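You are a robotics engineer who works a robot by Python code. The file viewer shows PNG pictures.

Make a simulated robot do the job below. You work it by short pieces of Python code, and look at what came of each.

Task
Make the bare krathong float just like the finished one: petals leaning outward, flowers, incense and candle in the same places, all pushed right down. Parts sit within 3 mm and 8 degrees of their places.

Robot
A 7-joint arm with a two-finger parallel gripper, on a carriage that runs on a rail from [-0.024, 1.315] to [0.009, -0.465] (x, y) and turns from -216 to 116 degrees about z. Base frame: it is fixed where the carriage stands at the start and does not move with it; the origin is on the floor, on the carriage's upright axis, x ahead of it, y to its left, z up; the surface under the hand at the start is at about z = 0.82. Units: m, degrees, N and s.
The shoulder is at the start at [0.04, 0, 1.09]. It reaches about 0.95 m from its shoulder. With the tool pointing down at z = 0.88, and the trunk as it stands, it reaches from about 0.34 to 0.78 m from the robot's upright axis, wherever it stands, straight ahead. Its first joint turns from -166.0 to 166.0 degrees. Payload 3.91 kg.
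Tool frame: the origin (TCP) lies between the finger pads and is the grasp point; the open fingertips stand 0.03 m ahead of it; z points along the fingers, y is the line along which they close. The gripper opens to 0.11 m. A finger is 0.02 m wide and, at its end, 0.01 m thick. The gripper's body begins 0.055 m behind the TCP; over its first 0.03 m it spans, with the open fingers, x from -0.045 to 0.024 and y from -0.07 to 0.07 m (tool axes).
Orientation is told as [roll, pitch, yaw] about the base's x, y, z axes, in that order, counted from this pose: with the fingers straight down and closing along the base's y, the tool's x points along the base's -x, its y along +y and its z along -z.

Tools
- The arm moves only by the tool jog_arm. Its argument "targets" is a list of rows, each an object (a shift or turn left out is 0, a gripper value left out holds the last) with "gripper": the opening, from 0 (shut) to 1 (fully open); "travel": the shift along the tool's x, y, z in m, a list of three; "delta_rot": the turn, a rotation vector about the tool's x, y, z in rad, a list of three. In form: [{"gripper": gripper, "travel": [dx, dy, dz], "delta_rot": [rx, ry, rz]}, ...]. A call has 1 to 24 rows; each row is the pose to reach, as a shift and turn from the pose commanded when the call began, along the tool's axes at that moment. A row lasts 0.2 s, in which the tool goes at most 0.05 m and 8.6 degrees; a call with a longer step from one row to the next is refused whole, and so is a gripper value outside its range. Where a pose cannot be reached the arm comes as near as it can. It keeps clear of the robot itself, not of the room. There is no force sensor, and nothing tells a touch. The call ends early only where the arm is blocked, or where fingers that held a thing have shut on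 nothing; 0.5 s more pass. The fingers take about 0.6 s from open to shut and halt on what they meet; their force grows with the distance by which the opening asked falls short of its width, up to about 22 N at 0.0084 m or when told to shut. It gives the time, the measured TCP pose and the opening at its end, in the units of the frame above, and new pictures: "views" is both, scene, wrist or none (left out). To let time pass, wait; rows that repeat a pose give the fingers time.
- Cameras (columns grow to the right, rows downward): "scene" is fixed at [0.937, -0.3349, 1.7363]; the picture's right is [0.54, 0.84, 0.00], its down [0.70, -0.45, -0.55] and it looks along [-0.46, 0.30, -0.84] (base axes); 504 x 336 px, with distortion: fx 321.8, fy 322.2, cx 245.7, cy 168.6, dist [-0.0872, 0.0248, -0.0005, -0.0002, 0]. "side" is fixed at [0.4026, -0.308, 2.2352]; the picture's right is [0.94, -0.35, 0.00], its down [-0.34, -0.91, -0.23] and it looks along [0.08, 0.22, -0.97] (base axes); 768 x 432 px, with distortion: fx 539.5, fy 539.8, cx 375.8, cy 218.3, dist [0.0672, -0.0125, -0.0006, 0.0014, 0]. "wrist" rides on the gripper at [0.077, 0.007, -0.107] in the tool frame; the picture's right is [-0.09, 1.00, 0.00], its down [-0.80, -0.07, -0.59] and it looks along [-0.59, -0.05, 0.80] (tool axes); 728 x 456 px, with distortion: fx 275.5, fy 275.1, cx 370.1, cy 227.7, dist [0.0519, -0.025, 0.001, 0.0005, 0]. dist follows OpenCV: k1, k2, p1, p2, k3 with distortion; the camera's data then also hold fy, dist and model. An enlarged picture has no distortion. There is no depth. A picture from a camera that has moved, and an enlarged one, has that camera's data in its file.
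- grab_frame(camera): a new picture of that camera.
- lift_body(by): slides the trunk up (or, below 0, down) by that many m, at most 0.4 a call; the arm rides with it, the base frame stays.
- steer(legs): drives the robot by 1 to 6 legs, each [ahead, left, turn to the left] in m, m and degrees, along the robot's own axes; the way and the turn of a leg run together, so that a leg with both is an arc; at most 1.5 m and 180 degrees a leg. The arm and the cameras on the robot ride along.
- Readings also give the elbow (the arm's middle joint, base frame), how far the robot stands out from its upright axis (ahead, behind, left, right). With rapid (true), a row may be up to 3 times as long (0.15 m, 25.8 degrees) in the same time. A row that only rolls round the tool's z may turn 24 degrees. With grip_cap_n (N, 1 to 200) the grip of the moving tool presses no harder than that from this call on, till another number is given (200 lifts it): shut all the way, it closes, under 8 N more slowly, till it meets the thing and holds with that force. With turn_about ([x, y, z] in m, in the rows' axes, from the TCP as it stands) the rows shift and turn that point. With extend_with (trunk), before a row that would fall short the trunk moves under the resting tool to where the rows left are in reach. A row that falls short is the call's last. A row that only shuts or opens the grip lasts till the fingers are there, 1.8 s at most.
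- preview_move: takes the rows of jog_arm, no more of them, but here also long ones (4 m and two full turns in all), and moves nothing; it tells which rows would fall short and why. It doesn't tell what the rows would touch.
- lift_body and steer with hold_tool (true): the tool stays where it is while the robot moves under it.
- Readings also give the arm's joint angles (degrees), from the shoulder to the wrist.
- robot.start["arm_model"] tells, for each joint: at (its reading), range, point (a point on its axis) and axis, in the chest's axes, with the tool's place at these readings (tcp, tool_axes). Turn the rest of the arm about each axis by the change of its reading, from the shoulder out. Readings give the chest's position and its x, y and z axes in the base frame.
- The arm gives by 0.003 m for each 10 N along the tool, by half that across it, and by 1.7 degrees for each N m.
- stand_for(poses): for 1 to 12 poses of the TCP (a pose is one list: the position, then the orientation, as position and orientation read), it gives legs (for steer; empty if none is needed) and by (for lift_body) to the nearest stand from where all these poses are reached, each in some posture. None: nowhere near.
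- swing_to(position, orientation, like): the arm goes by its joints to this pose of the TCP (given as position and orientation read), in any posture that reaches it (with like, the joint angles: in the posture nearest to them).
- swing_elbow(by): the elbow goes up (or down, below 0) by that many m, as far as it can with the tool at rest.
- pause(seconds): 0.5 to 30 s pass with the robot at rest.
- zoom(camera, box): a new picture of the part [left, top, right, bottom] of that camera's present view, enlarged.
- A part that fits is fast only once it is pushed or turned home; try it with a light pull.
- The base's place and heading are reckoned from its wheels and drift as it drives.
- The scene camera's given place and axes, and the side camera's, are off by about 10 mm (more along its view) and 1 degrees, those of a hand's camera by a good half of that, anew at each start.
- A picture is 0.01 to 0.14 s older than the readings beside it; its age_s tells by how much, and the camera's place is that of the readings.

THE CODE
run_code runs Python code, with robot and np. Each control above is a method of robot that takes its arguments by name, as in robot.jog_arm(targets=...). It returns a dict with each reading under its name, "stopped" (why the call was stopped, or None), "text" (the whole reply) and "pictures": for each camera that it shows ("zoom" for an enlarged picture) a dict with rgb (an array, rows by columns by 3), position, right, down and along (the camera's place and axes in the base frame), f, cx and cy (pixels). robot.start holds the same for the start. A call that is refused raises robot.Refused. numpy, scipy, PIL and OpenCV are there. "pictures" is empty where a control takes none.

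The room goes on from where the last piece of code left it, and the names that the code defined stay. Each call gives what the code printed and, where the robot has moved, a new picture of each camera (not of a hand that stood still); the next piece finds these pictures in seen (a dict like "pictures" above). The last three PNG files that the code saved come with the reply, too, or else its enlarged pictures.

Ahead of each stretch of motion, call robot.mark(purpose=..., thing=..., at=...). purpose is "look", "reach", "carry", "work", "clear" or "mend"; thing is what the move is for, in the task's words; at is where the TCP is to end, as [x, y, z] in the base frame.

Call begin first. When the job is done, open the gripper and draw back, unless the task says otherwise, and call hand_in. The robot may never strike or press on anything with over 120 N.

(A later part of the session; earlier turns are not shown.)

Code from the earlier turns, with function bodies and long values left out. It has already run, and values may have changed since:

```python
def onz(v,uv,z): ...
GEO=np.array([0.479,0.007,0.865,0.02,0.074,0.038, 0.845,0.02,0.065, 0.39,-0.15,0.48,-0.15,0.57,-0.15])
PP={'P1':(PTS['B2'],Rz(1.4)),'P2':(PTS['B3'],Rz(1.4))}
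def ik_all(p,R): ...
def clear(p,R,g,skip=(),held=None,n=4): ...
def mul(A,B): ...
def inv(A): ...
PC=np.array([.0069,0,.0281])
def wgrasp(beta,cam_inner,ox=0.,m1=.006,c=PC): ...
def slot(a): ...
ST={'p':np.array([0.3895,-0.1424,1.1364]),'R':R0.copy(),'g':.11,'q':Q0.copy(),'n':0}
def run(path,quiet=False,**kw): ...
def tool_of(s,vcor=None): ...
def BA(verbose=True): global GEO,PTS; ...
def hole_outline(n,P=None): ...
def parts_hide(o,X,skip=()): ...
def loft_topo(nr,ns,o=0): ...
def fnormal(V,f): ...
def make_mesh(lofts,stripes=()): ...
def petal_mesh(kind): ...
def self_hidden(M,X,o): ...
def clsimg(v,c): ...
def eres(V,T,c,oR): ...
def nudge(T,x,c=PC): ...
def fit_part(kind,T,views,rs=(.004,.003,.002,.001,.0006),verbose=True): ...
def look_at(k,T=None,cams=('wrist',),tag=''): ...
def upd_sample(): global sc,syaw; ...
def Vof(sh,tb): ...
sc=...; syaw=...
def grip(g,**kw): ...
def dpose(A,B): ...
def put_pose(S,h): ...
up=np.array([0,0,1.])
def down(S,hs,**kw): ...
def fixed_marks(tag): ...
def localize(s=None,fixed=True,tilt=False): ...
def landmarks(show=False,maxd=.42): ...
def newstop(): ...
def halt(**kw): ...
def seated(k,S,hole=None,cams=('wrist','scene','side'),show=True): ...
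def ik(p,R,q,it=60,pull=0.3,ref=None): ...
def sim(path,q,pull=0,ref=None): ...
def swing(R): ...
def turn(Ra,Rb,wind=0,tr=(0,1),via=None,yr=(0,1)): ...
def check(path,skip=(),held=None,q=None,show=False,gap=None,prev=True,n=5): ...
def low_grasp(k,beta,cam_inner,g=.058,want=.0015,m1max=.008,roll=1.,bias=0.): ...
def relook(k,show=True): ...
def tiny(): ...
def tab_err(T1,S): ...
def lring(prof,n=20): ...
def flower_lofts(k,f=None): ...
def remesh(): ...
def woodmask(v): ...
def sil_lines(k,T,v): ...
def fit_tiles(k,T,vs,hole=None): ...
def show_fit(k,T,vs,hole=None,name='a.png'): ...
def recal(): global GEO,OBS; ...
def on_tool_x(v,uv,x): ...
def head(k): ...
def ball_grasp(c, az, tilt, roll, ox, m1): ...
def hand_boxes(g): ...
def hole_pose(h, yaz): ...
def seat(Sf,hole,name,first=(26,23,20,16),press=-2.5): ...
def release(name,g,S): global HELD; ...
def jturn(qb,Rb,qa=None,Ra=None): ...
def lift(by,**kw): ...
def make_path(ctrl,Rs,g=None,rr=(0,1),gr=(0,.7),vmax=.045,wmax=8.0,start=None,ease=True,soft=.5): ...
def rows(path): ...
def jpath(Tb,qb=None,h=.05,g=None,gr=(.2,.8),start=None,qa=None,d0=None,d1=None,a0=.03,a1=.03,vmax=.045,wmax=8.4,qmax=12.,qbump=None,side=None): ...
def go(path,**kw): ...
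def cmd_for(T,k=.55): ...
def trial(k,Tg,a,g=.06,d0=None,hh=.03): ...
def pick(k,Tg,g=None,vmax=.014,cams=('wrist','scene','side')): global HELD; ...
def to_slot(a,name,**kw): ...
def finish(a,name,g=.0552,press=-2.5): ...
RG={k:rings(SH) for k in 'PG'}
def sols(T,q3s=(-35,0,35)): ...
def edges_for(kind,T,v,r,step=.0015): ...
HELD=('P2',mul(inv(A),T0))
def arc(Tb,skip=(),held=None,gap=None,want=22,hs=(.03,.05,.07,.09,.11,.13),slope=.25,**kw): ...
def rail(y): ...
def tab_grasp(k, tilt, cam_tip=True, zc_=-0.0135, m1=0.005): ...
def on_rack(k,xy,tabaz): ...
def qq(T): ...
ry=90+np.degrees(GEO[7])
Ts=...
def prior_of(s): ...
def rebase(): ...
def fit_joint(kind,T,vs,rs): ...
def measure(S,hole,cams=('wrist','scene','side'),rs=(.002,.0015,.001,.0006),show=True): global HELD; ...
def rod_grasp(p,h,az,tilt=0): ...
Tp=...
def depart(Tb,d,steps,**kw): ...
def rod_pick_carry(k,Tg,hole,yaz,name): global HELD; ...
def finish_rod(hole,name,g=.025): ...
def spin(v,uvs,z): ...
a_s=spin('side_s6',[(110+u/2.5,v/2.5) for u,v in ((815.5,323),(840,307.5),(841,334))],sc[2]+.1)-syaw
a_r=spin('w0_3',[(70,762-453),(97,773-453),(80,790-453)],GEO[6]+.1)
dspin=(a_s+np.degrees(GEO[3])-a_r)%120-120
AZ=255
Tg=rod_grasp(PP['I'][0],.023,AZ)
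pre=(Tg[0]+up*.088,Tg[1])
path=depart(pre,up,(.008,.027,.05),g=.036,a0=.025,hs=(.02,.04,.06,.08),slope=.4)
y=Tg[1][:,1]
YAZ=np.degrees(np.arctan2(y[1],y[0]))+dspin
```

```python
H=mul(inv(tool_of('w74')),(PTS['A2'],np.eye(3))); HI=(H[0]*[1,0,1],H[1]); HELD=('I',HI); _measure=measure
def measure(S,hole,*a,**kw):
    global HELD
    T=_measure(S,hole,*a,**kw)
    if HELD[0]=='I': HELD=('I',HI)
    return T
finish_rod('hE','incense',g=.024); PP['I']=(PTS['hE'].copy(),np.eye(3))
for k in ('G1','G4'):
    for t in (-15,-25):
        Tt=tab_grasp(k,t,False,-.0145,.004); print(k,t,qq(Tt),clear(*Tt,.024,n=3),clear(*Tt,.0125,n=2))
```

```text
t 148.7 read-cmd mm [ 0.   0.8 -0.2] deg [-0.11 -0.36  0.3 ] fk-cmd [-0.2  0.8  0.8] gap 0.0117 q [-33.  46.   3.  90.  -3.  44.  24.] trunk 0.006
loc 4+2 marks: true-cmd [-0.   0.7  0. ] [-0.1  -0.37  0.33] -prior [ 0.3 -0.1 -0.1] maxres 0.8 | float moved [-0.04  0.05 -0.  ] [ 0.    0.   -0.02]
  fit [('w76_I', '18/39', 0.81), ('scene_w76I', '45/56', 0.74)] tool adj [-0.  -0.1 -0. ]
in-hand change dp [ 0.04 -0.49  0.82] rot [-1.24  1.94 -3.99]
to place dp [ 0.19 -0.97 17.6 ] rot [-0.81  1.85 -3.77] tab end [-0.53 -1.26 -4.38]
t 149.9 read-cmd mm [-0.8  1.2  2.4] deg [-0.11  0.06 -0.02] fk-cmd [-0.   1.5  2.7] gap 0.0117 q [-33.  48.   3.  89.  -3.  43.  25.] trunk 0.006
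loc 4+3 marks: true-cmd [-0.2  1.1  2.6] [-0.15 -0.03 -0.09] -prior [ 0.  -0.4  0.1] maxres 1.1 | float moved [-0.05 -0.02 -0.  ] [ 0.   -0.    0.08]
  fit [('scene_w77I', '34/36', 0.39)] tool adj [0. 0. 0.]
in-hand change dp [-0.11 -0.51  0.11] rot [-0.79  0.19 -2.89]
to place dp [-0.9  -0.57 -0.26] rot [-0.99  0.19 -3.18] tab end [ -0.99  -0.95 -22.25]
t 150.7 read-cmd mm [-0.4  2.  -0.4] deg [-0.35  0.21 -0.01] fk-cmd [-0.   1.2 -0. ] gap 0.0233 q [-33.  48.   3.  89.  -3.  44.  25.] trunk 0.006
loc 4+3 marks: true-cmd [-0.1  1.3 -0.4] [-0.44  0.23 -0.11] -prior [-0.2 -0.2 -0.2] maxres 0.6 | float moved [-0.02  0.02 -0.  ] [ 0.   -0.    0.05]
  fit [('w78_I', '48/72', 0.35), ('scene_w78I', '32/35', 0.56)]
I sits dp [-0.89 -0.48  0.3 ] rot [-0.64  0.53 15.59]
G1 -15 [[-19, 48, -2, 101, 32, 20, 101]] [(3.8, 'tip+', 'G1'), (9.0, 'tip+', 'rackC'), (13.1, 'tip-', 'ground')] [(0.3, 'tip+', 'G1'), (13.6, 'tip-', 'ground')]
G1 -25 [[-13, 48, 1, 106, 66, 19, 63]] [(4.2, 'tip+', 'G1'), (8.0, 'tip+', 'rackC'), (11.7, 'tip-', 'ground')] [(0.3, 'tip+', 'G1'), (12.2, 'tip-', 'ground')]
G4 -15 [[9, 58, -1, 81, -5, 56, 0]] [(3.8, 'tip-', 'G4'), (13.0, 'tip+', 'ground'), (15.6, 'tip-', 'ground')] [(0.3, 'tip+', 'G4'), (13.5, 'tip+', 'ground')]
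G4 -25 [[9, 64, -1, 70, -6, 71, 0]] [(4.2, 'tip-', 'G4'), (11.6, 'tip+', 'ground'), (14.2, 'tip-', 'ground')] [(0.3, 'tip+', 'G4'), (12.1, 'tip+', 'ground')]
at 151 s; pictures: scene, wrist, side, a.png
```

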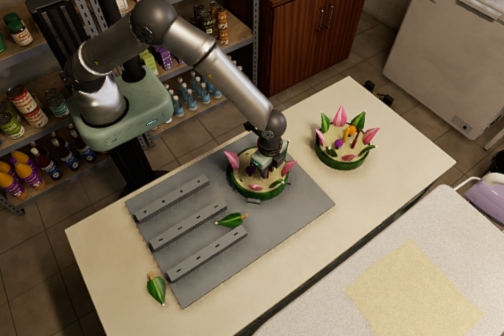

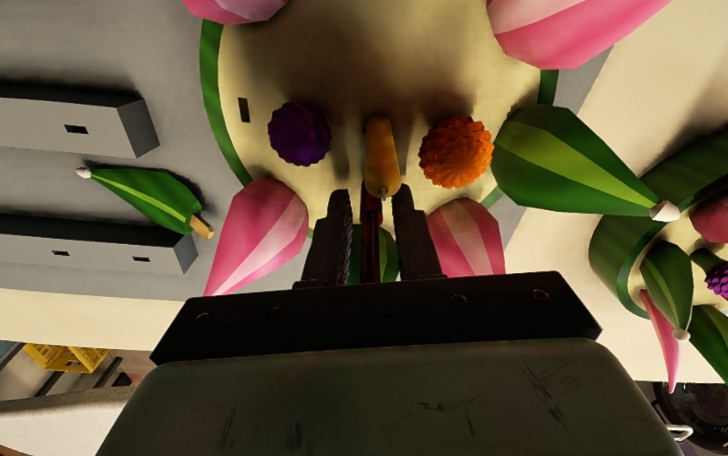

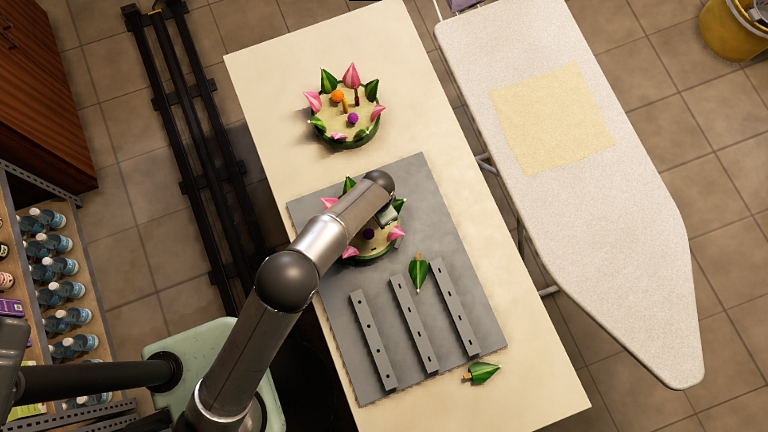

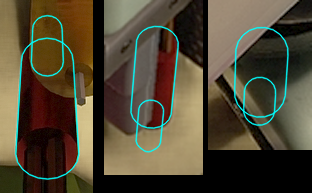

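```python
measure=_measure
def opts(Tp,k,H,start,q):
    for qb in ik_all(*Tp):
        if abs(qb[2])>25: continue
        print('  goal',qb.round(0)); check(jpath(Tp,qb=qb,h=.06,a1=.04,start=start,qa=q),[k],H,q,gap=.0505,prev=False,n=3)
GW=wgrasp(-57,False,.002,.006)
for k,a,xy,az in (('G1',180,(PTS['C1']+PTS['C2'])/2,ry),('G1',270,(PTS['C1']+PTS['C2'])/2,ry),('G4',270,(PTS['C3']+PTS['C4'])/2,ry+180)):
    old=PP[k]; N=on_rack(k,xy,az); PP[k]=N; Tg=mul(N,GW); q=np.array(qq(Tg)[0],float); q=ik(*Tg,q,9,0)[0]; print(k,a,q.round(0),clear(*Tg,.06,n=3),clear(*mul(slot(a),GW),.0505,[k],n=4))
    opts(mul((slot(a)[0]+up*.029,slot(a)[1]),GW),k,(k,inv(GW)),(*Tg,.05),q); PP[k]=old
```

```text
G1 180 [ 9. 66.  0. 86. 73. 69. 26.] [(4.0, 'tip+', 'G1'), (8.6, 'box', 'rackC'), (15.5, 'tip-', 'ground')] [(4.8, 'tip-', 'P3'), (5.3, 'tip+', 'P2'), (18.1, 'tip+', 'float'), (55.3, 'tip+', 'O')]
  goal [ -64.   40.   -1.  131. -111.   53.  170.]
30 rows; end q [-122.   79.  -69.  131.  -52.  -13.  143.] elbow [-0.13  0.01  1.2 ] max dq [ 8. 10.  7.  2.  6. 12.  8.] min|q6| 2
    [(7.2, 'HELD', 'float', 29), (11.2, 'tip-', 'rackC', 0), (12.5, 'HELD', 'P3', 25)]
  goal [-65.  40.  -1. 131.  69. -53. -10.]
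21 rows; end q [-115.   65.  -58.  131.   39.  -10.   44.] elbow [-0.08  0.01  1.28] max dq [10.  5.  7.  4.  4.  7.  3.] min|q6| 1
    [(-7.1, 'fing+', 'P4', 7), (-4.4, 'tip+', 'C', 13), (-1.5, 'tip-', 'float', 7)]
  goal [-78.  41. -15. 131.  70. -44.  -6.]
21 rows; end q [-115.   65.  -59.  131.   36.   -9.   48.] elbow [-0.08  0.01  1.28] max dq [10.  5.  7.  3.  4.  6.  3.] min|q6| 1
    [(-7.2, 'fing+', 'P4', 7), (-4.2, 'tip-', 'float', 7), (-1.1, 'tip+', 'C', 12)]
G1 270 [ 9. 66.  0. 86. 73. 69. 26.] [(4.0, 'tip+', 'G1'), (8.6, 'box', 'rackC'), (15.5, 'tip-', 'ground')] [(4.5, 'tip-', 'P4'), (5.7, 'tip+', 'P3'), (18.1, 'tip-', 'float'), (18.4, 'cam', 'rackB')]
  goal [  -7.   44.    0.  117.   85.   56. -158.]
25 rows; end q [  12.   47.   24.  117.   74.   41. -154.] elbow [ 0.35 -0.37  1.37] max dq [ 0.  3.  1.  2.  1.  2. 10.] min|q6| 41
    [(7.2, 'HELD', 'float', 24), (9.9, 'tip-', 'rackC', 0), (15.0, 'HELD', 'rackC', 0)]
  goal [   6.   46.   16.  117.   78.   46. -156.]
25 rows; end q [  12.   47.   23.  117.   75.   42. -155.] elbow [ 0.34 -0.37  1.37] max dq [ 0.  3.  1.  2.  1.  2. 10.] min|q6| 42
    [(7.2, 'HELD', 'float', 24), (9.9, 'tip-', 'rackC', 0), (15.0, 'HELD', 'rackC', 0)]
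  goal [ -8.  44.   0. 117. -95. -57.  22.]
30 rows; end q [ 43.  76.  66. 118. -20.  18. -77.] elbow [ 0.34 -0.55  1.22] max dq [7. 5. 9. 2. 5. 5. 7.] min|q6| 1
    [(-1.3, 'tip-', 'rackB', 6), (-0.2, 'tip+', 'rackC', 4), (0.2, 'HELD', 'rackC', 14)]
G4 270 [-19.  68.  -1.  81. -64.  74. -28.] [(4.0, 'tip-', 'G4'), (9.0, 'box', 'rackC'), (15.5, 'tip+', 'ground')] [(4.5, 'tip-', 'P4'), (5.7, 'tip+', 'P3'), (18.1, 'tip-', 'float'), (18.4, 'cam', 'rackB')]
  goal [  -7.   44.    0.  117.   85.   56. -158.]
23 rows; end q [  39.   68.   59.  117.   14.   18. -107.] elbow [ 0.35 -0.52  1.27] max dq [3. 4. 4. 2. 5. 8. 5.] min|q6| 18
    [(7.2, 'HELD', 'float', 22), (10.7, 'tip+', 'rackC', 0), (14.1, 'HELD', 'P3', 18)]
  goal [   6.   46.   16.  117.   78.   46. -156.]
22 rows; end q [  40.   69.   60.  118.    9.   17. -103.] elbow [ 0.35 -0.52  1.26] max dq [4. 4. 4. 2. 5. 8. 5.] min|q6| 17
    [(7.2, 'HELD', 'float', 21), (10.9, 'tip+', 'rackC', 0), (13.7, 'tip-', 'rackB', 6)]
  goal [ -8.  44.   0. 117. -95. -57.  22.]
20 rows; end q [ 46.  81.  71. 118. -40.  22. -60.] elbow [ 0.34 -0.56  1.18] max dq [8. 6. 9. 3. 4. 7. 5.] min|q6| 14
    [(7.2, 'HELD', 'float', 19), (9.1, 'tip+', 'rackC', 0), (14.2, 'HELD', 'rackC', 0)]
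at 151 s; pictures: none, as the robot has not moved
```

```python
GW1=wgrasp(-57,False,.002,.006); GW4=wgrasp(-66,True,-.002,.006)
def qbest(T,q): return min([x for x in ik_all(*T)+sols(T,(20,)) if x[5]>0],key=lambda x:np.abs(x-q).sum())
save_=dict(PP); PP['G1']=slot(270); Ta=mul(slot(270),GW1); Ta=(Ta[0]+up*.05,Ta[1]); q=ik(*Ta,np.array([12,47,24,117,74,41,-154.]),12,0)[0]
Tt=tab_grasp('G4',-10,True,-.0145,.004); pre=(Tt[0]+up*.02,Tt[1]); print(clear(*Tt,.024))
pa=arc(pre,start=(*Ta,.055),qa=q,qb=qbest(pre,q),g=.026); q=ST['qend']
N=on_rack('G4',(PTS['C3']+PTS['C4'])/2,ry); H=('G4',mul(inv(Tt),PP['G4'])); Ts=mul(N,inv(H[1])); q=ik(*Tt,q,9,0)[0]; print(q.round(0))
pb=arc((Ts[0]+up*.005,Ts[1]),['G4'],H,.012,start=(*Tt,.012),qa=q); q=ST['qend']; PP['G4']=N; Tg=mul(N,GW4); print('regrasp',clear(*Tg,.06))
pc=make_path([Ts[0]+[0,.002,.02],Tg[0]+up*.02,Tg[0]],turn(Ts[1],Tg[1]),start=(*Ts,.062)); q=check(pc,q=q,prev=False)
Tp=mul((slot(180)[0]+up*.029,slot(180)[1]),GW4); print(clear(*mul(slot(180),GW4),.0505,['G4']))
for bump in (None,[0,0,0,0,0,15,0]):
    pd=arc(Tp,['G4'],('G4',inv(GW4)),.0505,start=(*Tg,.05),qa=q,a1=.04,qbump=bump)
PP.update(save_)
```

```text
[(3.8, 'tip+', 'G4'), (13.8, 'tip-', 'ground'), (16.4, 'tip+', 'ground'), (16.9, 'fing-', 'rackC')]
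Traceback (most recent call last):
  File "code79", line 6, in <module>
    pa=arc(pre,start=(*Ta,.055),qa=q,qb=qbest(pre,q),g=.026); q=ST['qend']
                                        ~~~~~^^^^^^^
  File "code79", line 3, in qbest
    def qbest(T,q): return min([x for x in ik_all(*T)+sols(T,(20,)) if x[5]>0],key=lambda x:np.abs(x-q).sum())
                           ~~~^^^^^^^^^^^^^^^^^^^^^^^^^^^^^^^^^^^^^^^^^^^^^^^^^^^^^^^^^^^^^^^^^^^^^^^^^^^^^^^^
ValueError: min() iterable argument is empty
at 151 s; pictures: none, as the robot has not moved
```

```python
PP.update(save_)
def simG4():
    PP['G1']=slot(270); Ta=mul(slot(270),GW1); Ta=(Ta[0]+up*.05,Ta[1]); q=ik(*Ta,np.array([12,47,24,117,74,41,-154.]),12,0)[0]
    Tt=tab_grasp('G4',-5,True,-.0145,.004); pre=(Tt[0]+up*.02,Tt[1]); qb,e=ik(*pre,[25,55,25,90,-30,45,-145.],40,0); print(qb.round(0),e)
    pa=arc(pre,start=(*Ta,.055),qa=q,qb=qb,g=.026); q=ST['qend']
    N=on_rack('G4',(PTS['C3']+PTS['C4'])/2,ry); H=('G4',mul(inv(Tt),PP['G4'])); Ts=mul(N,inv(H[1])); q=ik(*Tt,q,9,0)[0]; print(q.round(0))
    pb=arc((Ts[0]+up*.005,Ts[1]),['G4'],H,.012,start=(*Tt,.012),qa=q); q=ST['qend']; PP['G4']=N; Tg=mul(N,GW4); print('regrasp',clear(*Tg,.06))
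    pc=make_path([Ts[0]+[0,.002,.02],Tg[0]+up*.02,Tg[0]],turn(Ts[1],Tg[1]),start=(*Ts,.062)); q=check(pc,q=q,prev=False)
    Tp=mul((slot(180)[0]+up*.029,slot(180)[1]),GW4); print(clear(*mul(slot(180),GW4),.0505,['G4']))
    for bump in (None,[0,0,0,0,0,15,0]):
        pd=arc(Tp,['G4'],('G4',inv(GW4)),.0505,start=(*Tg,.05),qa=q,a1=.04,qbump=bump)
try: simG4()
finally: PP.update(save_)
```

```text
[  28.   54.   26.   92.  -36.   48. -159.] 3.8303768642522014e-16
arc h 0.03 None
IK short 10 0.0017 [  11.   42.    6.   98.   10.   52. -172.]
IK short 11 0.0034 [  13.   44.    8.   96.    1.   50. -172.]
IK short 12 0.003 [  15.   46.    9.   94.   -8.   48. -172.]
IK short 13 0.0018 [  16.   48.    9.   93.  -15.   46. -172.]
16 rows; end q [  16.   51.    9.   92.  -17.   44. -172.] elbow [ 0.35 -0.4   1.35] max dq [3. 3. 2. 2. 9. 3. 4.] min|q6| 42
    [(13.7, 'tip-', 'G4', 15), (22.9, 'tip-', 'rackC', 15), (34.6, 'tip-', 'ground', 15), (34.8, 'tip+', 'G1', 0)]
[  16.   53.    8.   91.  -17.   42. -171.]
arc h 0.03 None
14 rows; end q [ -3.  51.  -3.  86.  10.  48. -98.] elbow [ 0.36 -0.3   1.35] max dq [2. 3. 1. 1. 3. 2. 7.] min|q6| 42
    [(5.0, 'HELD', 'rackC', 13), (13.9, 'HELD', 'ground', 0), (20.2, 'tip-', 'rackC', 13), (29.1, 'tip-', 'ground', 0)]
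regrasp [(4.0, 'tip-', 'G4'), (13.1, 'tip-', 'rackC'), (15.7, 'tip-', 'ground'), (21.0, 'tip+', 'ground')]
9 rows; end q [  30.   70.   20.   72.   32.   69. -129.] elbow [ 0.37 -0.49  1.24] max dq [6. 4. 4. 3. 4. 4. 6.] min|q6| 48
    [(4.4, 'tip-', 'G4', 6), (14.1, 'tip-', 'rackC', 6), (15.6, 'tip-', 'ground', 8), (53.5, 'tip+', 'rackB', 5)]
[(4.8, 'tip+', 'P3'), (5.4, 'tip-', 'P2'), (18.3, 'tip-', 'float'), (58.5, 'tip+', 'ground')]
arc h 0.09 None
28 rows; end q [ -71.   45.   -5.  131. -112.   61.   -3.] elbow [ 0.14 -0.04  1.38] max dq [5. 3. 2. 3. 8. 2. 8.] min|q6| 58
    [(7.2, 'HELD', 'float', 27), (8.6, 'tip-', 'rackC', 0), (14.5, 'HELD', 'rackC', 0), (15.6, 'tip+', 'P3', 27)]
arc h 0.07 None
32 rows; end q [ -64.   45.    3.  131. -113.   66.   -5.] elbow [ 0.17 -0.05  1.38] max dq [4. 3. 2. 2. 6. 3. 6.] min|q6| 65
    [(7.2, 'HELD', 'float', 31), (8.3, 'tip-', 'rackC', 0), (14.1, 'HELD', 'rackC', 0), (15.6, 'tip+', 'P3', 31)]
at 151 s; pictures: none, as the robot has not moved
```

```python
GW1=wgrasp(-73,True,-.002,.006); XY1=(PTS['B1']+PTS['B2'])/2; AZ1=ry-9
Tt=tab_grasp('G1',-15,True,-.0145,.004); pre=(Tt[0]+up*.022,Tt[1]); print(clear(*Tt,.024))
pathA=depart(pre,up,(.008,.03,.06,.087),g=.026,a0=.02,a1=.04,hs=(.02,.04,.06,.08),slope=.4,side=[.02,0,0]); q=ST['qend']
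try:
    N=on_rack('G1',XY1,AZ1); H=('G1',mul(inv(Tt),PP['G1'])); Ts=mul(N,inv(H[1])); q=ik(*Tt,q,9,0)[0]
    pb=arc((Ts[0]+up*.005,Ts[1]),['G1'],H,.012,start=(*Tt,.012),qa=q,hs=(0,.01,.02),want=12,a0=.025,a1=.015); q=ST['qend']; PP['G1']=N; Tg=mul(N,GW1); print('regrasp',clear(*Tg,.06),clear(*Tg,.0505,['G1']))
    pc=make_path([Ts[0]+[0,.002,.02],Tg[0]+up*.02,Tg[0]],turn(Ts[1],Tg[1]),start=(*Ts,.062)); q=check(pc,q=q,prev=False)
    Tp=mul((slot(180)[0]+up*.029,slot(180)[1]),GW1); print(clear(*mul(slot(180),GW1),.0505,['G1']))
    pd=arc(Tp,['G1'],('G1',inv(GW1)),.0505,start=(*Tg,.05),qa=q,a1=.04)
finally: PP.update(save_)
```

```text
[(3.8, 'tip-', 'G1'), (9.0, 'tip-', 'rackC'), (13.1, 'tip+', 'ground'), (15.7, 'tip-', 'ground')]
arc h 0.08 ((20.5, 'tip+', 'P4'), np.float64(0.091))
13 rows; end q [ -4.  47.  17. 102.  -9.  20. -44.] elbow [ 0.35 -0.28  1.37] max dq [4. 3. 2. 4. 2. 7. 9.] min|q6| 20
    [(15.4, 'tip+', 'G1', 12), (16.2, 'tip-', 'rackC', 12), (20.5, 'tip+', 'P4', 9), (23.2, 'tip+', 'I', 0)]
Traceback (most recent call last):
  File "code81", line 4, in <module>
    pathA=depart(pre,up,(.008,.03,.06,.087),g=.026,a0=.02,a1=.04,hs=(.02,.04,.06,.08),slope=.4,side=[.02,0,0]); q=ST['qend']
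  File "code72", line 5, in depart
    pa=arc(Tb,start=p1[-1],qa=q,wmax=w,**kw)
  File "code64", line 12, in arc
    if bad: raise RuntimeError('no clear arc')
            ^^^^^^^^^^^^^^^^^^^^^^^^^^^^^^^^^^
RuntimeError: no clear arc
at 151 s; pictures: none, as the robot has not moved
```

```python
pathA=depart(pre,up,(.008,.03,.06,.087),g=.026,a0=.02,a1=.04,d1=np.array([.2,-.3,1]),hs=(.02,.04,.06,.08),slope=.4,side=[.025,-.01,0]); q=ST['qend']
try:
    N=on_rack('G1',XY1,AZ1); H=('G1',mul(inv(Tt),PP['G1'])); Ts=mul(N,inv(H[1])); q=ik(*Tt,q,9,0)[0]
    pb=arc((Ts[0]+up*.005,Ts[1]),['G1'],H,.012,start=(*Tt,.012),qa=q,hs=(0,.01,.02),want=12,a0=.025,a1=.015); q=ST['qend']; PP['G1']=N; Tg=mul(N,GW1); print('regrasp',clear(*Tg,.06),clear(*Tg,.0505,['G1']))
    pc=make_path([Ts[0]+[0,.002,.02],Tg[0]+up*.02,Tg[0]],turn(Ts[1],Tg[1]),start=(*Ts,.062)); q=check(pc,q=q,prev=False)
    Tp=mul((slot(180)[0]+up*.029,slot(180)[1]),GW1); print(clear(*mul(slot(180),GW1),.0505,['G1']))
    pd=arc(Tp,['G1'],('G1',inv(GW1)),.0505,start=(*Tg,.05),qa=q,a1=.04)
finally: PP.update(save_)
```

```text
arc h 0.04 None
12 rows; end q [ -4.  47.  18. 102. -11.  20. -43.] elbow [ 0.35 -0.29  1.37] max dq [ 5.  2.  2.  4.  2.  6. 10.] min|q6| 20
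    [(15.4, 'tip+', 'G1', 11), (16.2, 'tip-', 'rackC', 11), (23.6, 'tip+', 'I', 0), (27.5, 'tip+', 'P4', 7)]
16 rows; end q [ -4.  47.  18. 102. -11.  20. -43.] elbow [ 0.35 -0.29  1.37] max dq [ 5.  3.  2.  4.  2.  6. 10.] min|q6| 20
    [(4.7, 'tip+', 'I', 0), (13.4, 'tip+', 'O', 0), (15.4, 'tip+', 'G1', 15), (16.2, 'tip-', 'rackC', 15), (19.8, 'tip+', 'C', 0)]
arc h 0 None
6 rows; end q [  7.  41.  25. 116. -14.  16. -56.] elbow [ 0.32 -0.34  1.4 ] max dq [5. 3. 3. 6. 1. 2. 5.] min|q6| 16
    [(5.1, 'HELD', 'rackB', 5), (5.5, 'HELD', 'rackC', 0), (11.5, 'HELD', 'ground', 0), (14.8, 'tip-', 'rackC', 0)]
regrasp [(4.0, 'tip+', 'G1'), (7.3, 'cam', 'rackB'), (16.0, 'tip+', 'ground'), (21.4, 'tip-', 'ground')] [(6.7, 'tip+', 'rackB'), (16.4, 'tip+', 'ground'), (21.0, 'tip-', 'ground'), (30.2, 'cam', 'ground')]
7 rows; end q [ 52.  71.  55. 119. -20.  11. -84.] elbow [ 0.3  -0.59  1.24] max dq [10.  8.  7.  2.  2.  2.  6.] min|q6| 10
    [(4.3, 'tip+', 'G1', 4), (7.3, 'cam', 'rackB', 6), (15.9, 'tip+', 'ground', 6), (51.1, 'fing+', 'rackA', 4), (53.6, 'tip-', 'rackC', 3)]
[(4.7, 'tip+', 'P3'), (5.3, 'tip-', 'P2'), (18.7, 'tip+', 'float'), (58.9, 'tip+', 'ground')]
arc h 0.13 ((19.7, 'fing-', 'P3'), np.float64(0.132))
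26 rows; end q [ -45.   53.   24.  130. -119.   90.   -9.] elbow [ 0.26 -0.08  1.34] max dq [5. 4. 2. 2. 7. 4. 5.] min|q6| 11
    [(0.4, 'HELD', 'P3', 21), (7.2, 'HELD', 'float', 25), (10.6, 'tip+', 'rackB', 0), (14.5, 'HELD', 'rackB', 0)]
Traceback (most recent call last):
  File "code82", line 8, in <module>
    pd=arc(Tp,['G1'],('G1',inv(GW1)),.0505,start=(*Tg,.05),qa=q,a1=.04)
  File "code64", line 12, in arc
    if bad: raise RuntimeError('no clear arc')
            ^^^^^^^^^^^^^^^^^^^^^^^^^^^^^^^^^^
RuntimeError: no clear arc
at 151 s; pictures: none, as the robot has not moved
```

```python
XY1=(PTS['C1']+PTS['C2'])/2; AZ1=ry+11; GW1=wgrasp(-75,True,-.002,.006); q=check(pathA,prev=False)
try:
    N=on_rack('G1',XY1,AZ1); H=('G1',mul(inv(Tt),PP['G1'])); Ts=mul(N,inv(H[1])); q=ik(*Tt,q,9,0)[0]
    pb=make_path([Tt[0]+[-.002,0,.045],(Tt[0]+Ts[0])/2+up*.04,Ts[0]+up*.025,Ts[0]+up*.005],turn(Tt[1],Ts[1]),rr=(.25,.9),start=(*Tt,.012),vmax=.025); q=check(pb,['G1'],H,q,prev=False)
    PP['G1']=N; Tg=mul(N,GW1); print('regrasp',clear(*Tg,.06),clear(*Tg,.0505,['G1']))
    pc=make_path([Ts[0]+[0,.002,.02],Tg[0]+up*.02,Tg[0]],turn(Ts[1],Tg[1]),start=(*Ts,.062)); q=check(pc,q=q,prev=False)
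    Tp=mul((slot(180)[0]+up*.029,slot(180)[1]),GW1); print(clear(*mul(slot(180),GW1),.0505,['G1']))
    pd=arc(Tp,['G1'],('G1',inv(GW1)),.0505,start=(*Tg,.05),qa=q,a1=.045,d1=np.array([-.2,.1,1]),side=[-.03,-.02,0],hs=(.07,.09,.11,.13))
finally: PP.update(save_)
```

```text
16 rows; end q [ -4.  47.  18. 102. -11.  20. -43.] elbow [ 0.35 -0.29  1.37] max dq [ 5.  3.  2.  4.  2.  6. 10.] min|q6| 20
    [(4.7, 'tip+', 'I', 0), (13.4, 'tip+', 'O', 0), (15.4, 'tip+', 'G1', 15), (16.2, 'tip-', 'rackC', 15), (19.8, 'tip+', 'C', 0)]
8 rows; end q [ 12.  54.  33.  92. -18.  36. -77.] elbow [ 0.37 -0.37  1.34] max dq [4. 2. 4. 3. 2. 4. 8.] min|q6| 18
    [(5.0, 'HELD', 'rackC', 7), (8.4, 'HELD', 'ground', 0), (14.5, 'tip-', 'rackC', 0), (20.3, 'HELD', 'rackB', 0), (22.2, 'tip+', 'ground', 0)]
regrasp [(4.0, 'tip-', 'G1'), (10.1, 'cam', 'rackC'), (16.1, 'tip+', 'ground'), (21.5, 'tip-', 'ground')] [(7.8, 'tip+', 'rackC'), (16.5, 'tip+', 'ground'), (21.1, 'tip-', 'ground'), (36.1, 'cam', 'ground')]
6 rows; end q [  36.   75.   52.   84.   -8.   45. -105.] elbow [ 0.37 -0.51  1.21] max dq [6. 6. 5. 2. 3. 3. 7.] min|q6| 36
    [(4.4, 'tip+', 'G1', 3), (10.1, 'cam', 'rackC', 5), (16.1, 'tip+', 'ground', 5), (51.0, 'tip+', 'rackB', 0)]
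[(4.7, 'tip+', 'P3'), (5.3, 'tip-', 'P2'), (18.8, 'tip+', 'float'), (59.0, 'tip+', 'ground')]
arc h 0.13 ((13.9, 'HELD', 'P3'), np.float64(0.106))
25 rows; end q [ -50.   53.   19.  129. -118.   89.   -6.] elbow [ 0.24 -0.06  1.34] max dq [5. 5. 2. 4. 8. 3. 5.] min|q6| 45
    [(0.7, 'HELD', 'P3', 19), (7.2, 'HELD', 'float', 24), (11.9, 'tip+', 'rackC', 0), (14.6, 'HELD', 'rackC', 0)]
Traceback (most recent call last):
  File "code83", line 9, in <module>
    pd=arc(Tp,['G1'],('G1',inv(GW1)),.0505,start=(*Tg,.05),qa=q,a1=.045,d1=np.array([-.2,.1,1]),side=[-.03,-.02,0],hs=(.07,.09,.11,.13))
  File "code64", line 12, in arc
    if bad: raise RuntimeError('no clear arc')
            ^^^^^^^^^^^^^^^^^^^^^^^^^^^^^^^^^^
RuntimeError: no clear arc
at 151 s; pictures: none, as the robot has not moved
```

```python
robot.mark(purpose='reach',thing='green petal between the racks, by its tab',at=Tt[0].tolist())
go(pathA); halt(); relook('G1'); Tt=tab_grasp('G1',-15,True,-.0145,.005); print(clear(*Tt,.024))
T=cmd_for(Tt); run(make_path([T[0]],[T[1]],g=.022,vmax=.009)); halt(); H=mul(inv(tool_of(ST['s'])),PP['G1']); print('tab in tool',(H[0]+np.outer([-.004,-.011,-.018],H[1][:,2]))*1000, clear(*tool_of(ST['s']),.0135,n=2))
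```

```text
t 154.4 read-cmd mm [ 2.   1.4 -0.4] deg [-0.2   0.02  0.15] fk-cmd [ 1.4  0.3 -0.1] gap 0.027 q [ -4.  47.  18. 102. -11.  20. -43.] trunk 0.006
loc 2+3 marks: true-cmd [ 0.6  0.7 -0.5] [-0.16  0.02  0.05] -prior [-0.9  0.3 -0. ] maxres 2.3 | float moved [0.13 0.   0.  ] [-0.    0.    0.01]
  fit [('scene_w42G1', '247/249', 0.5), ('side_w42G1', '243/249', 0.49), ('w58_G1', '237/247', 0.5), ('w79_G1', '219/247', 0.5)]
G1 moved dp [ 0.03 -0.03  0.01] rot [-0.03  0.04 -0.  ]
[(3.5, 'tip-', 'G1'), (9.0, 'tip-', 'rackC'), (12.2, 'tip+', 'ground'), (14.8, 'tip-', 'ground')]
t 155.7 read-cmd mm [-1.   1.2 -1. ] deg [-0.29  0.02  0.11] fk-cmd [ 1.  1. -1.] gap 0.0238 q [ -5.  50.  17. 101. -12.  18. -43.] trunk 0.006
loc 2+3 marks: true-cmd [ 0.3  1.  -1.4] [-0.25  0.01  0.09] -prior [-0.4  0.2 -0.2] maxres 1.0 | float moved [-0.03 -0.14 -0.  ] [-0.   -0.   -0.12]
tab in tool [[10.3559  0.1436 26.6092]
 [ 3.6191  0.1337 24.7079]
 [-3.1177  0.1238 22.8066]] [(0.7, 'tip+', 'G1'), (11.5, 'tip+', 'ground')]
at 156 s; pictures: scene, wrist, side, a.png
```

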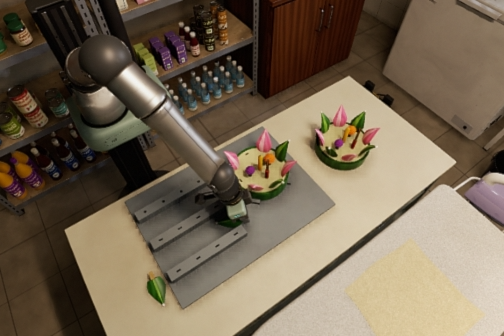

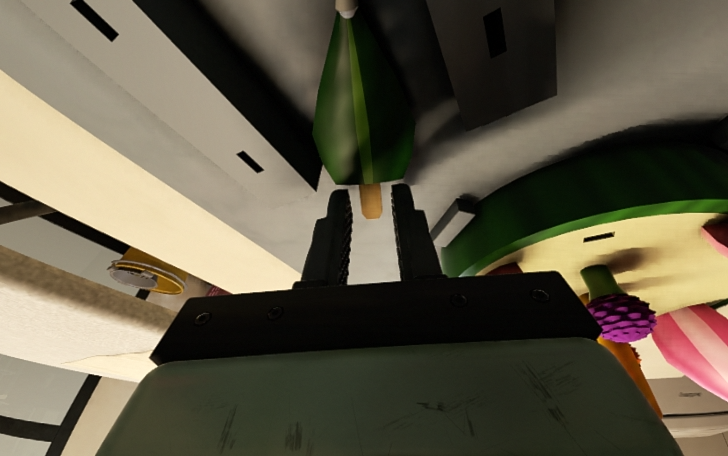

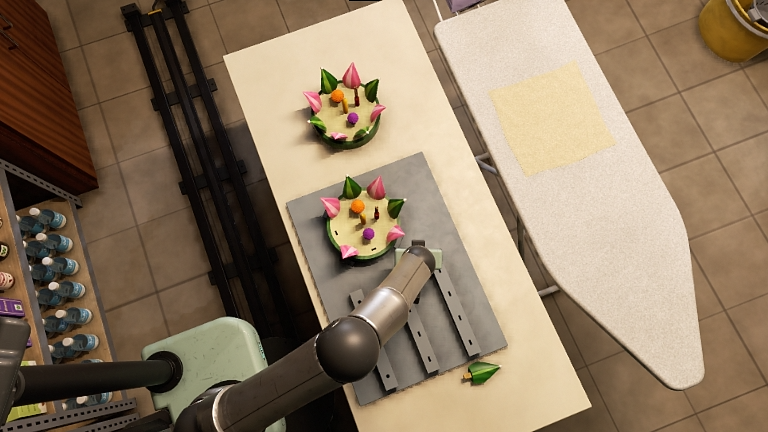

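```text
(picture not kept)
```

```python
def to_rack(k,xy,az,d0):
    global HELD,NR
    NR=on_rack(k,xy,az); grip(0.); halt(); H=mul(inv(tool_of(ST['s'])),PP[k]); HELD=(k,H); measure(None,None)
    Ts=mul(NR,inv(HELD[1])); p=ST['p']; m=(p+Ts[0])/2; m[2]=Ts[0][2]+.03
    pb=make_path([p+d0,m,Ts[0]+up*.025,Ts[0]+up*.005],turn(ST['R'],Ts[1]),rr=(.25,.9),vmax=.022,wmax=7); check(pb,[k],HELD,prev=False,gap=.012)
    robot.mark(purpose='carry',thing='green petal, onto the rack to grip it anew',at=Ts[0].tolist()); go(pb); halt(); T1=measure(None,None); print('to rest',dpose(T1,NR),'low',(T1[0]+RG['P']@T1[1].T)[...,2].min()-GEO[6])
to_rack('G1',XY1,AZ1,np.array([-.003,0,.045]))
```

```text
t 156.3 read-cmd mm [-1.   1.2 -1.1] deg [-0.29  0.02  0.11] fk-cmd [ 1.  1. -1.] gap 0.0111 q [ -5.  50.  17. 101. -12.  18. -43.] trunk 0.006
loc 3+3 marks: true-cmd [ 0.3  0.8 -1.6] [-0.24 -0.    0.14] -prior [-0.4  0.1 -0.4] maxres 1.0 | float moved [ 0.04  0.01 -0.  ] [-0.   -0.   -0.04]
  fit [('w81_G1', '181/224', 0.48), ('scene_w81G1', '67/112', 0.54)] tool adj [ 0.1  0.1 -0. ]
in-hand change dp [-0.06 -0.3   0.23] rot [-0.54  0.48 -0.03]
9 rows; end q [ 13.  54.  33.  92. -19.  36. -78.] elbow [ 0.37 -0.37  1.34] max dq [4. 2. 3. 2. 2. 3. 7.] min|q6| 18
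    [(5.0, 'HELD', 'rackC', 8), (9.0, 'HELD', 'ground', 0), (14.1, 'tip-', 'rackC', 0), (19.5, 'HELD', 'rackB', 0), (20.4, 'tip+', 'ground', 0)]
t 158.6 read-cmd mm [-1.   1.3 -1.7] deg [-0.21  0.08  0.03] fk-cmd [-0.2  1.4 -0.8] gap 0.0111 q [ 12.  54.  33.  92. -19.  36. -77.] trunk 0.006
loc 2+4 marks: true-cmd [-0.5  0.5 -1.7] [-0.31  0.06  0.07] -prior [-0.2 -0.9 -0.2] maxres 2.3 | float moved [ 0.03  0.02 -0.  ] [ 0.   -0.    0.05]
  fit [('w82_G1', '208/224', 0.49), ('scene_w82G1', '131/145', 0.51)] tool adj [-0.   0.2  0.1]
in-hand change dp [-0.07 -0.02  0.01] rot [ 0.09 -0.09 -0.04]
to rest dp [ 2.58  0.21 -2.23] rot [ 0.11  0.21 -0.18] low 0.003471991573243516
at 159 s; pictures: scene, wrist, side, a.png
```

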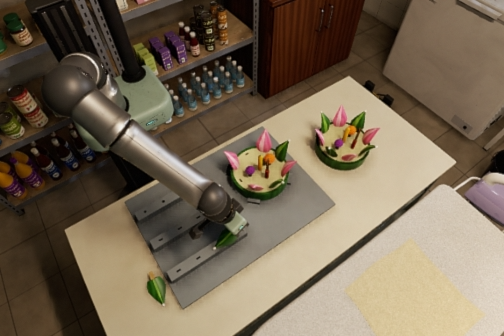

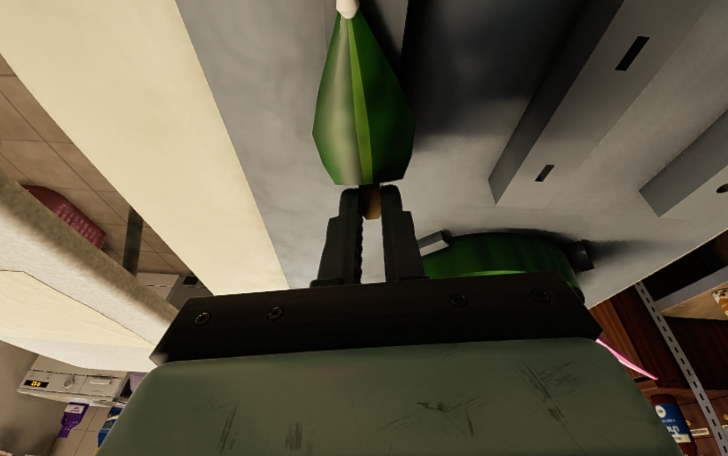

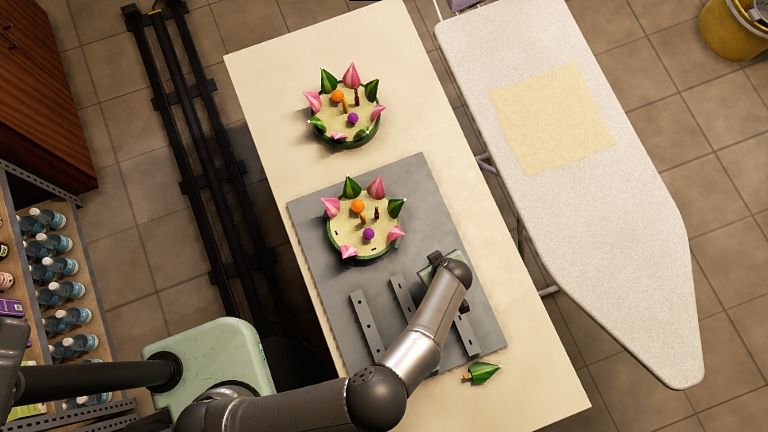

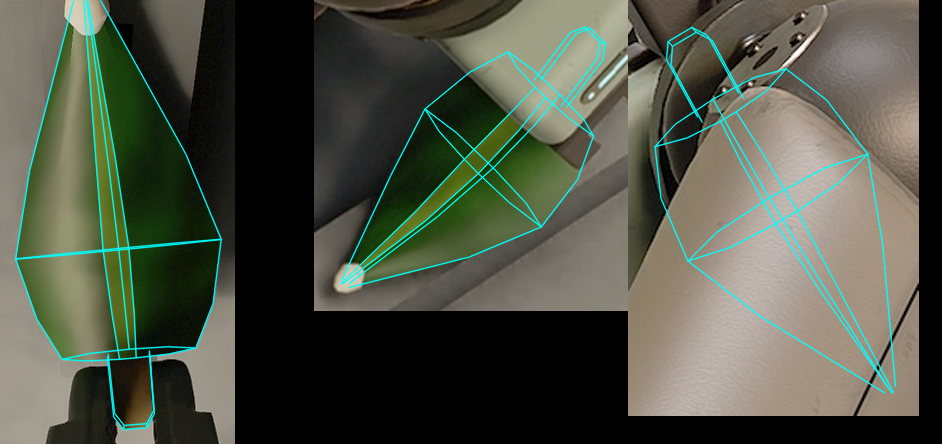

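```python
def set_and_regrip(k,GW,name):
    global HELD
    T1=mul(tool_of(ST['s']),HELD[1]); low=(T1[0]+RG['P']@T1[1].T)[...,2].min()-GEO[6]; d=low-.4*prior_of(ST['s'])[2]*1; p,R=ST['p'],ST['R']
    run([(p-up*d*.6,R,0),(p-up*d,R,0)]); grip(.063); HELD=None; PP[k]=(T1[0]-up*low,T1[1]); halt(); seated(k,PP[k])
    Tg=mul(PP[k],GW); print(clear(*Tg,.06)); T=cmd_for(Tg,.4); p=ST['p']
    pc=make_path([p*.7+T[0]*.3+up*.012,T[0]+up*.012,T[0]],turn(ST['R'],T[1]),vmax=.014,wmax=6); check(pc,prev=False)
    robot.mark(purpose='reach',thing=name,at=Tg[0].tolist()); go(pc); halt(); seated(k,PP[k]); H=mul(inv(tool_of(ST['s'])),PP[k]); c=H[0]+H[1]@PC; print('vertex mid',c)
    if abs(c[0])>.007 or c[2]>.027: raise RuntimeError('margin')
    grip(0.); HELD=(k,(H[0]-[0,c[1],0],H[1])); halt(); measure(None,None,rs=(.003,.002,.001,.0006)); print('vertices in tool',((HELD[1][0]+RG['P'][2,[2,7]]@HELD[1][1].T)*1000).round(1).ravel(),'axis',HELD[1][1][:,2])
set_and_regrip('G1',GW1,'green petal on the rack, by its edges')
Tp=put_pose(slot(180),.029); qb=min([q for q in ik_all(*Tp) if q[5]>0],key=lambda x:abs(x[2])); p=ST['p']
pd=make_path([p+[0,0,.07],p+[-.12,.03,.13],Tp[0]+[-.02,-.06,.11],Tp[0]+[-.008,0,.06],Tp[0]],jturn(qb,Tp[1]),rr=(.06,.9),wmax=11,soft=.15); print(ST['lastrot']); check(pd,['G1'],HELD,gap=.0505,prev=False)
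```

```text
t 159.4 read-cmd mm [-2.1  0.2 -0.3] deg [-0.33  0.16  0.06] fk-cmd [-0.6  0.2 -1.1] gap 0.0111 q [ 12.  55.  33.  92. -19.  35. -77.] trunk 0.006
t 160.1 read-cmd mm [-2.   0.2 -0.3] deg [-0.33  0.16  0.06] fk-cmd [-0.9  1.2 -1.1] gap 0.0631 q [ 12.  55.  33.  92. -19.  35. -77.] trunk 0.006
loc 2+4 marks: true-cmd [-0.7 -0.2 -1.3] [-0.37  0.11  0.03] -prior [ 0.  -1.  -0.3] maxres 2.4 | float moved [-0.02 -0.02 -0.  ] [ 0.   -0.    0.02]
  fit [('w83_G1', '233/247', 0.48), ('scene_w83G1', '123/145', 0.5)]
G1 sits dp [0.23 0.43 0.88] rot [ 0.15 -0.09  0.18]
[(4.0, 'tip+', 'G1'), (10.2, 'cam', 'rackC'), (15.7, 'tip+', 'ground'), (21.2, 'tip-', 'ground')]
8 rows; end q [  36.   76.   53.   84.   -9.   45. -104.] elbow [ 0.37 -0.52  1.21] max dq [5. 4. 4. 2. 2. 3. 5.] min|q6| 35
    [(4.5, 'tip+', 'G1', 5), (10.4, 'cam', 'rackC', 7), (16.3, 'tip+', 'ground', 7), (47.0, 'tip+', 'rackB', 0)]
t 162.2 read-cmd mm [-0.6 -0.1 -1.3] deg [-0.24  0.18  0.04] fk-cmd [ 0.3 -0.6  0.1] gap 0.0631 q [  36.   76.   53.   84.   -9.   46. -104.] trunk 0.006
loc 1+4 marks: true-cmd [-0.4 -1.3 -1.3] [-0.15  0.16 -0.09] -prior [-0.5 -0.6 -0.8] maxres 2.1 | float moved [ 0.02  0.03 -0.  ] [ 0.   -0.   -0.02]
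  fit [('w84_G1', '221/244', 0.52), ('scene_w84G1', '188/189', 0.51), ('side_w84G1', '213/244', 0.53)]
G1 sits dp [ 0.27 -0.15 -0.26] rot [-0.16 -0.19 -0.21]
vertex mid [-0.0031 -0.0004  0.0239]
t 163.1 read-cmd mm [-0.5 -0.2 -1.4] deg [-0.24  0.18 -0.06] fk-cmd [ 0.1 -1.2 -0.7] gap 0.0507 q [  36.   76.   52.   84.   -9.   46. -104.] trunk 0.006
loc 0+4 marks: true-cmd [-0.  -1.2 -0.9] [-0.21  0.19 -0.11] -prior [0. 0. 0.] maxres 0.4 | float moved [-0.02 -0.03 -0.  ] [ 0.   -0.    0.03]
  fit [('w85_G1', '198/226', 0.31), ('scene_w85G1', '172/176', 0.53), ('side_w85G1', '191/225', 0.5)] tool adj [-0.7  0.  -0.3]
in-hand change dp [ 0.12 -0.26  0.14] rot [-0.25 -0.06 -0.48]
vertices in tool [ -3.2  25.8  23.6  -2.8 -26.2  24.1] axis [ 0.967   0.0043 -0.2549]
177.95968288132835
21 rows; end q [ -46.   54.   23.  130. -120.   92.   -8.] elbow [ 0.26 -0.07  1.33] max dq [ 6.  6.  3.  5. 11.  8.  8.] min|q6| 46
    [(7.2, 'HELD', 'float', 20), (12.2, 'tip+', 'rackC', 0), (16.4, 'tip+', 'P3', 20), (16.9, 'HELD', 'rackC', 0), (17.0, 'tip-', 'P2', 20)]
at 163 s; pictures: scene, wrist, side, a.png
```

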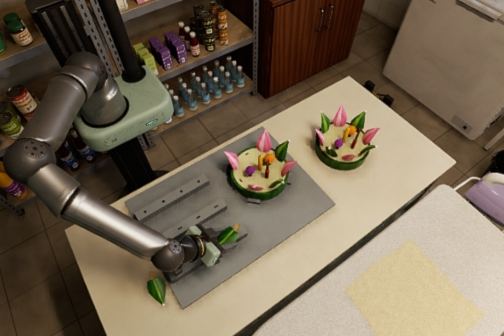

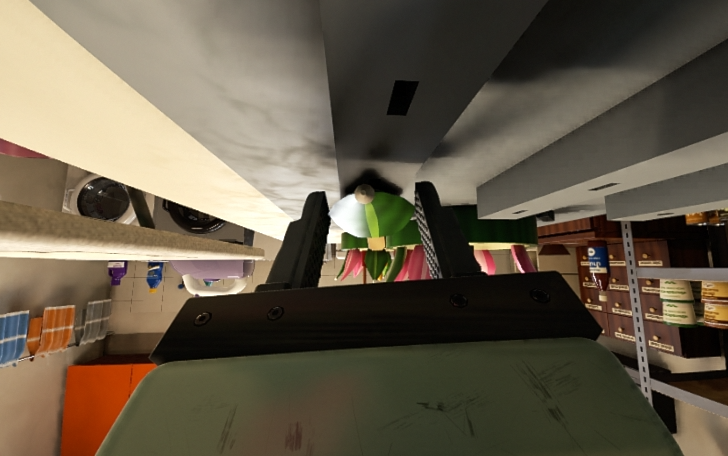

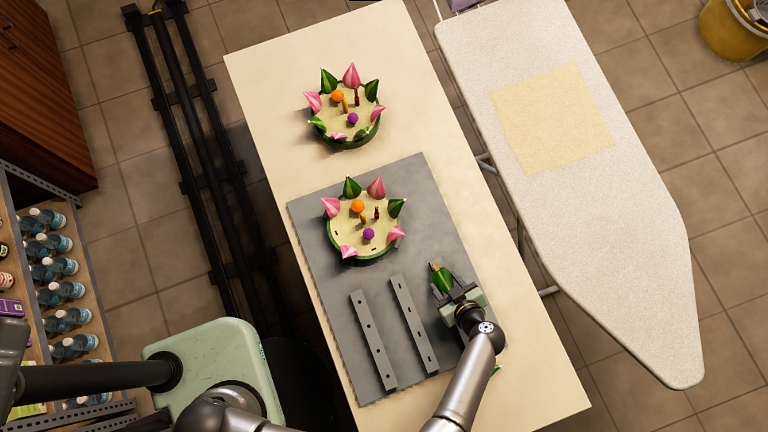

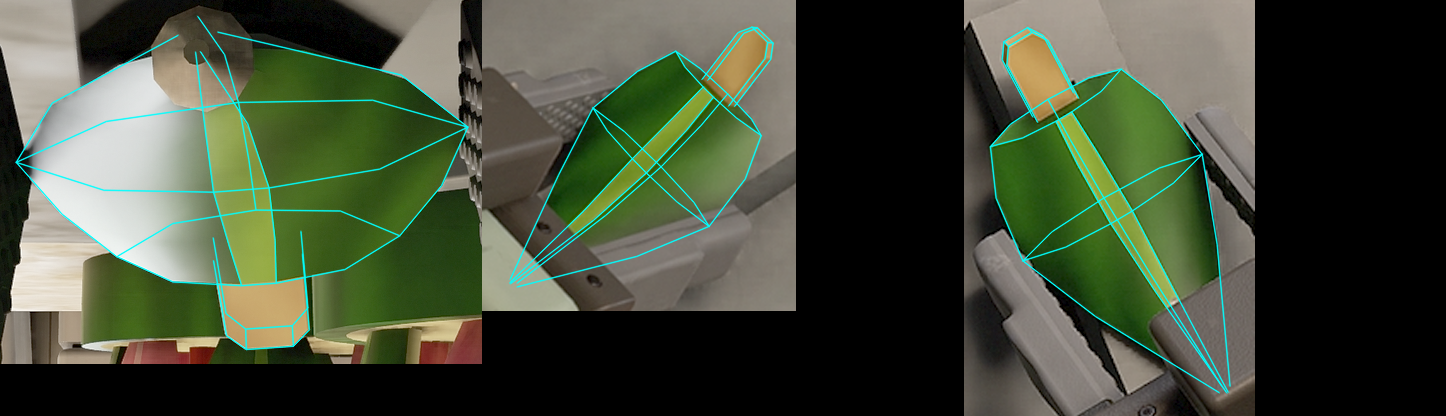

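```python
pd=make_path([p+[0,0,.07],p+[-.12,.03,.13],Tp[0]+[-.02,-.06,.115],Tp[0]+[-.008,.002,.065],Tp[0]],jturn(qb,Tp[1]),rr=(.06,.9),wmax=9.6,soft=.15); check(pd,['G1'],HELD,gap=.0505,prev=False,n=8)
robot.mark(purpose='carry',thing='green petal',at=put_pose(slot(180),0)[0].tolist())
go(pd); halt(); T1=measure(slot(180),'s180',rs=(.003,.002,.001,.0006))
```

```text
23 rows; end q [ -46.   55.   23.  130. -120.   92.   -8.] elbow [ 0.26 -0.07  1.33] max dq [ 5.  5.  3.  4. 10.  8.  7.] min|q6| 46
    [(7.2, 'HELD', 'float', 22), (12.4, 'tip+', 'rackC', 0), (16.4, 'tip+', 'P3', 22), (17.0, 'tip-', 'P2', 22), (17.2, 'HELD', 'rackC', 0), (20.4, 'HELD', 'P3', 22), (20.9, 'HELD', 'P2', 22), (32.7, 'tip+', 'ground', 0)]
t 168.2 read-cmd mm [0.3 2.7 0. ] deg [-0.24  0.12  0.05] fk-cmd [ 0.2  1.4 -0.9] gap 0.0507 q [ -46.   54.   23.  129. -120.   92.   -9.] trunk 0.006
loc 5+2 marks: true-cmd [-0.1  1.1 -0.9] [-0.27  0.25  0.05] -prior [-0.4 -0.2 -0.3] maxres 1.1 | float moved [-0.02  0.09 -0.  ] [ 0.    0.   -0.01]
  fit [('w86_G1', '137/219', 0.27), ('scene_w86G1', '192/219', 0.51), ('side_w86G1', '167/168', 0.5)] tool adj [-0.2 -0.2 -0.1]
in-hand change dp [0.16 0.01 0.6 ] rot [-0.09  0.49 -0.08]
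to place dp [ 0.56 -0.62 28.44] rot [ 0.18  0.24 -0.02] tab end [ 0.46 -0.55  6.44]
at 168 s; pictures: scene, wrist, side, a.png
```

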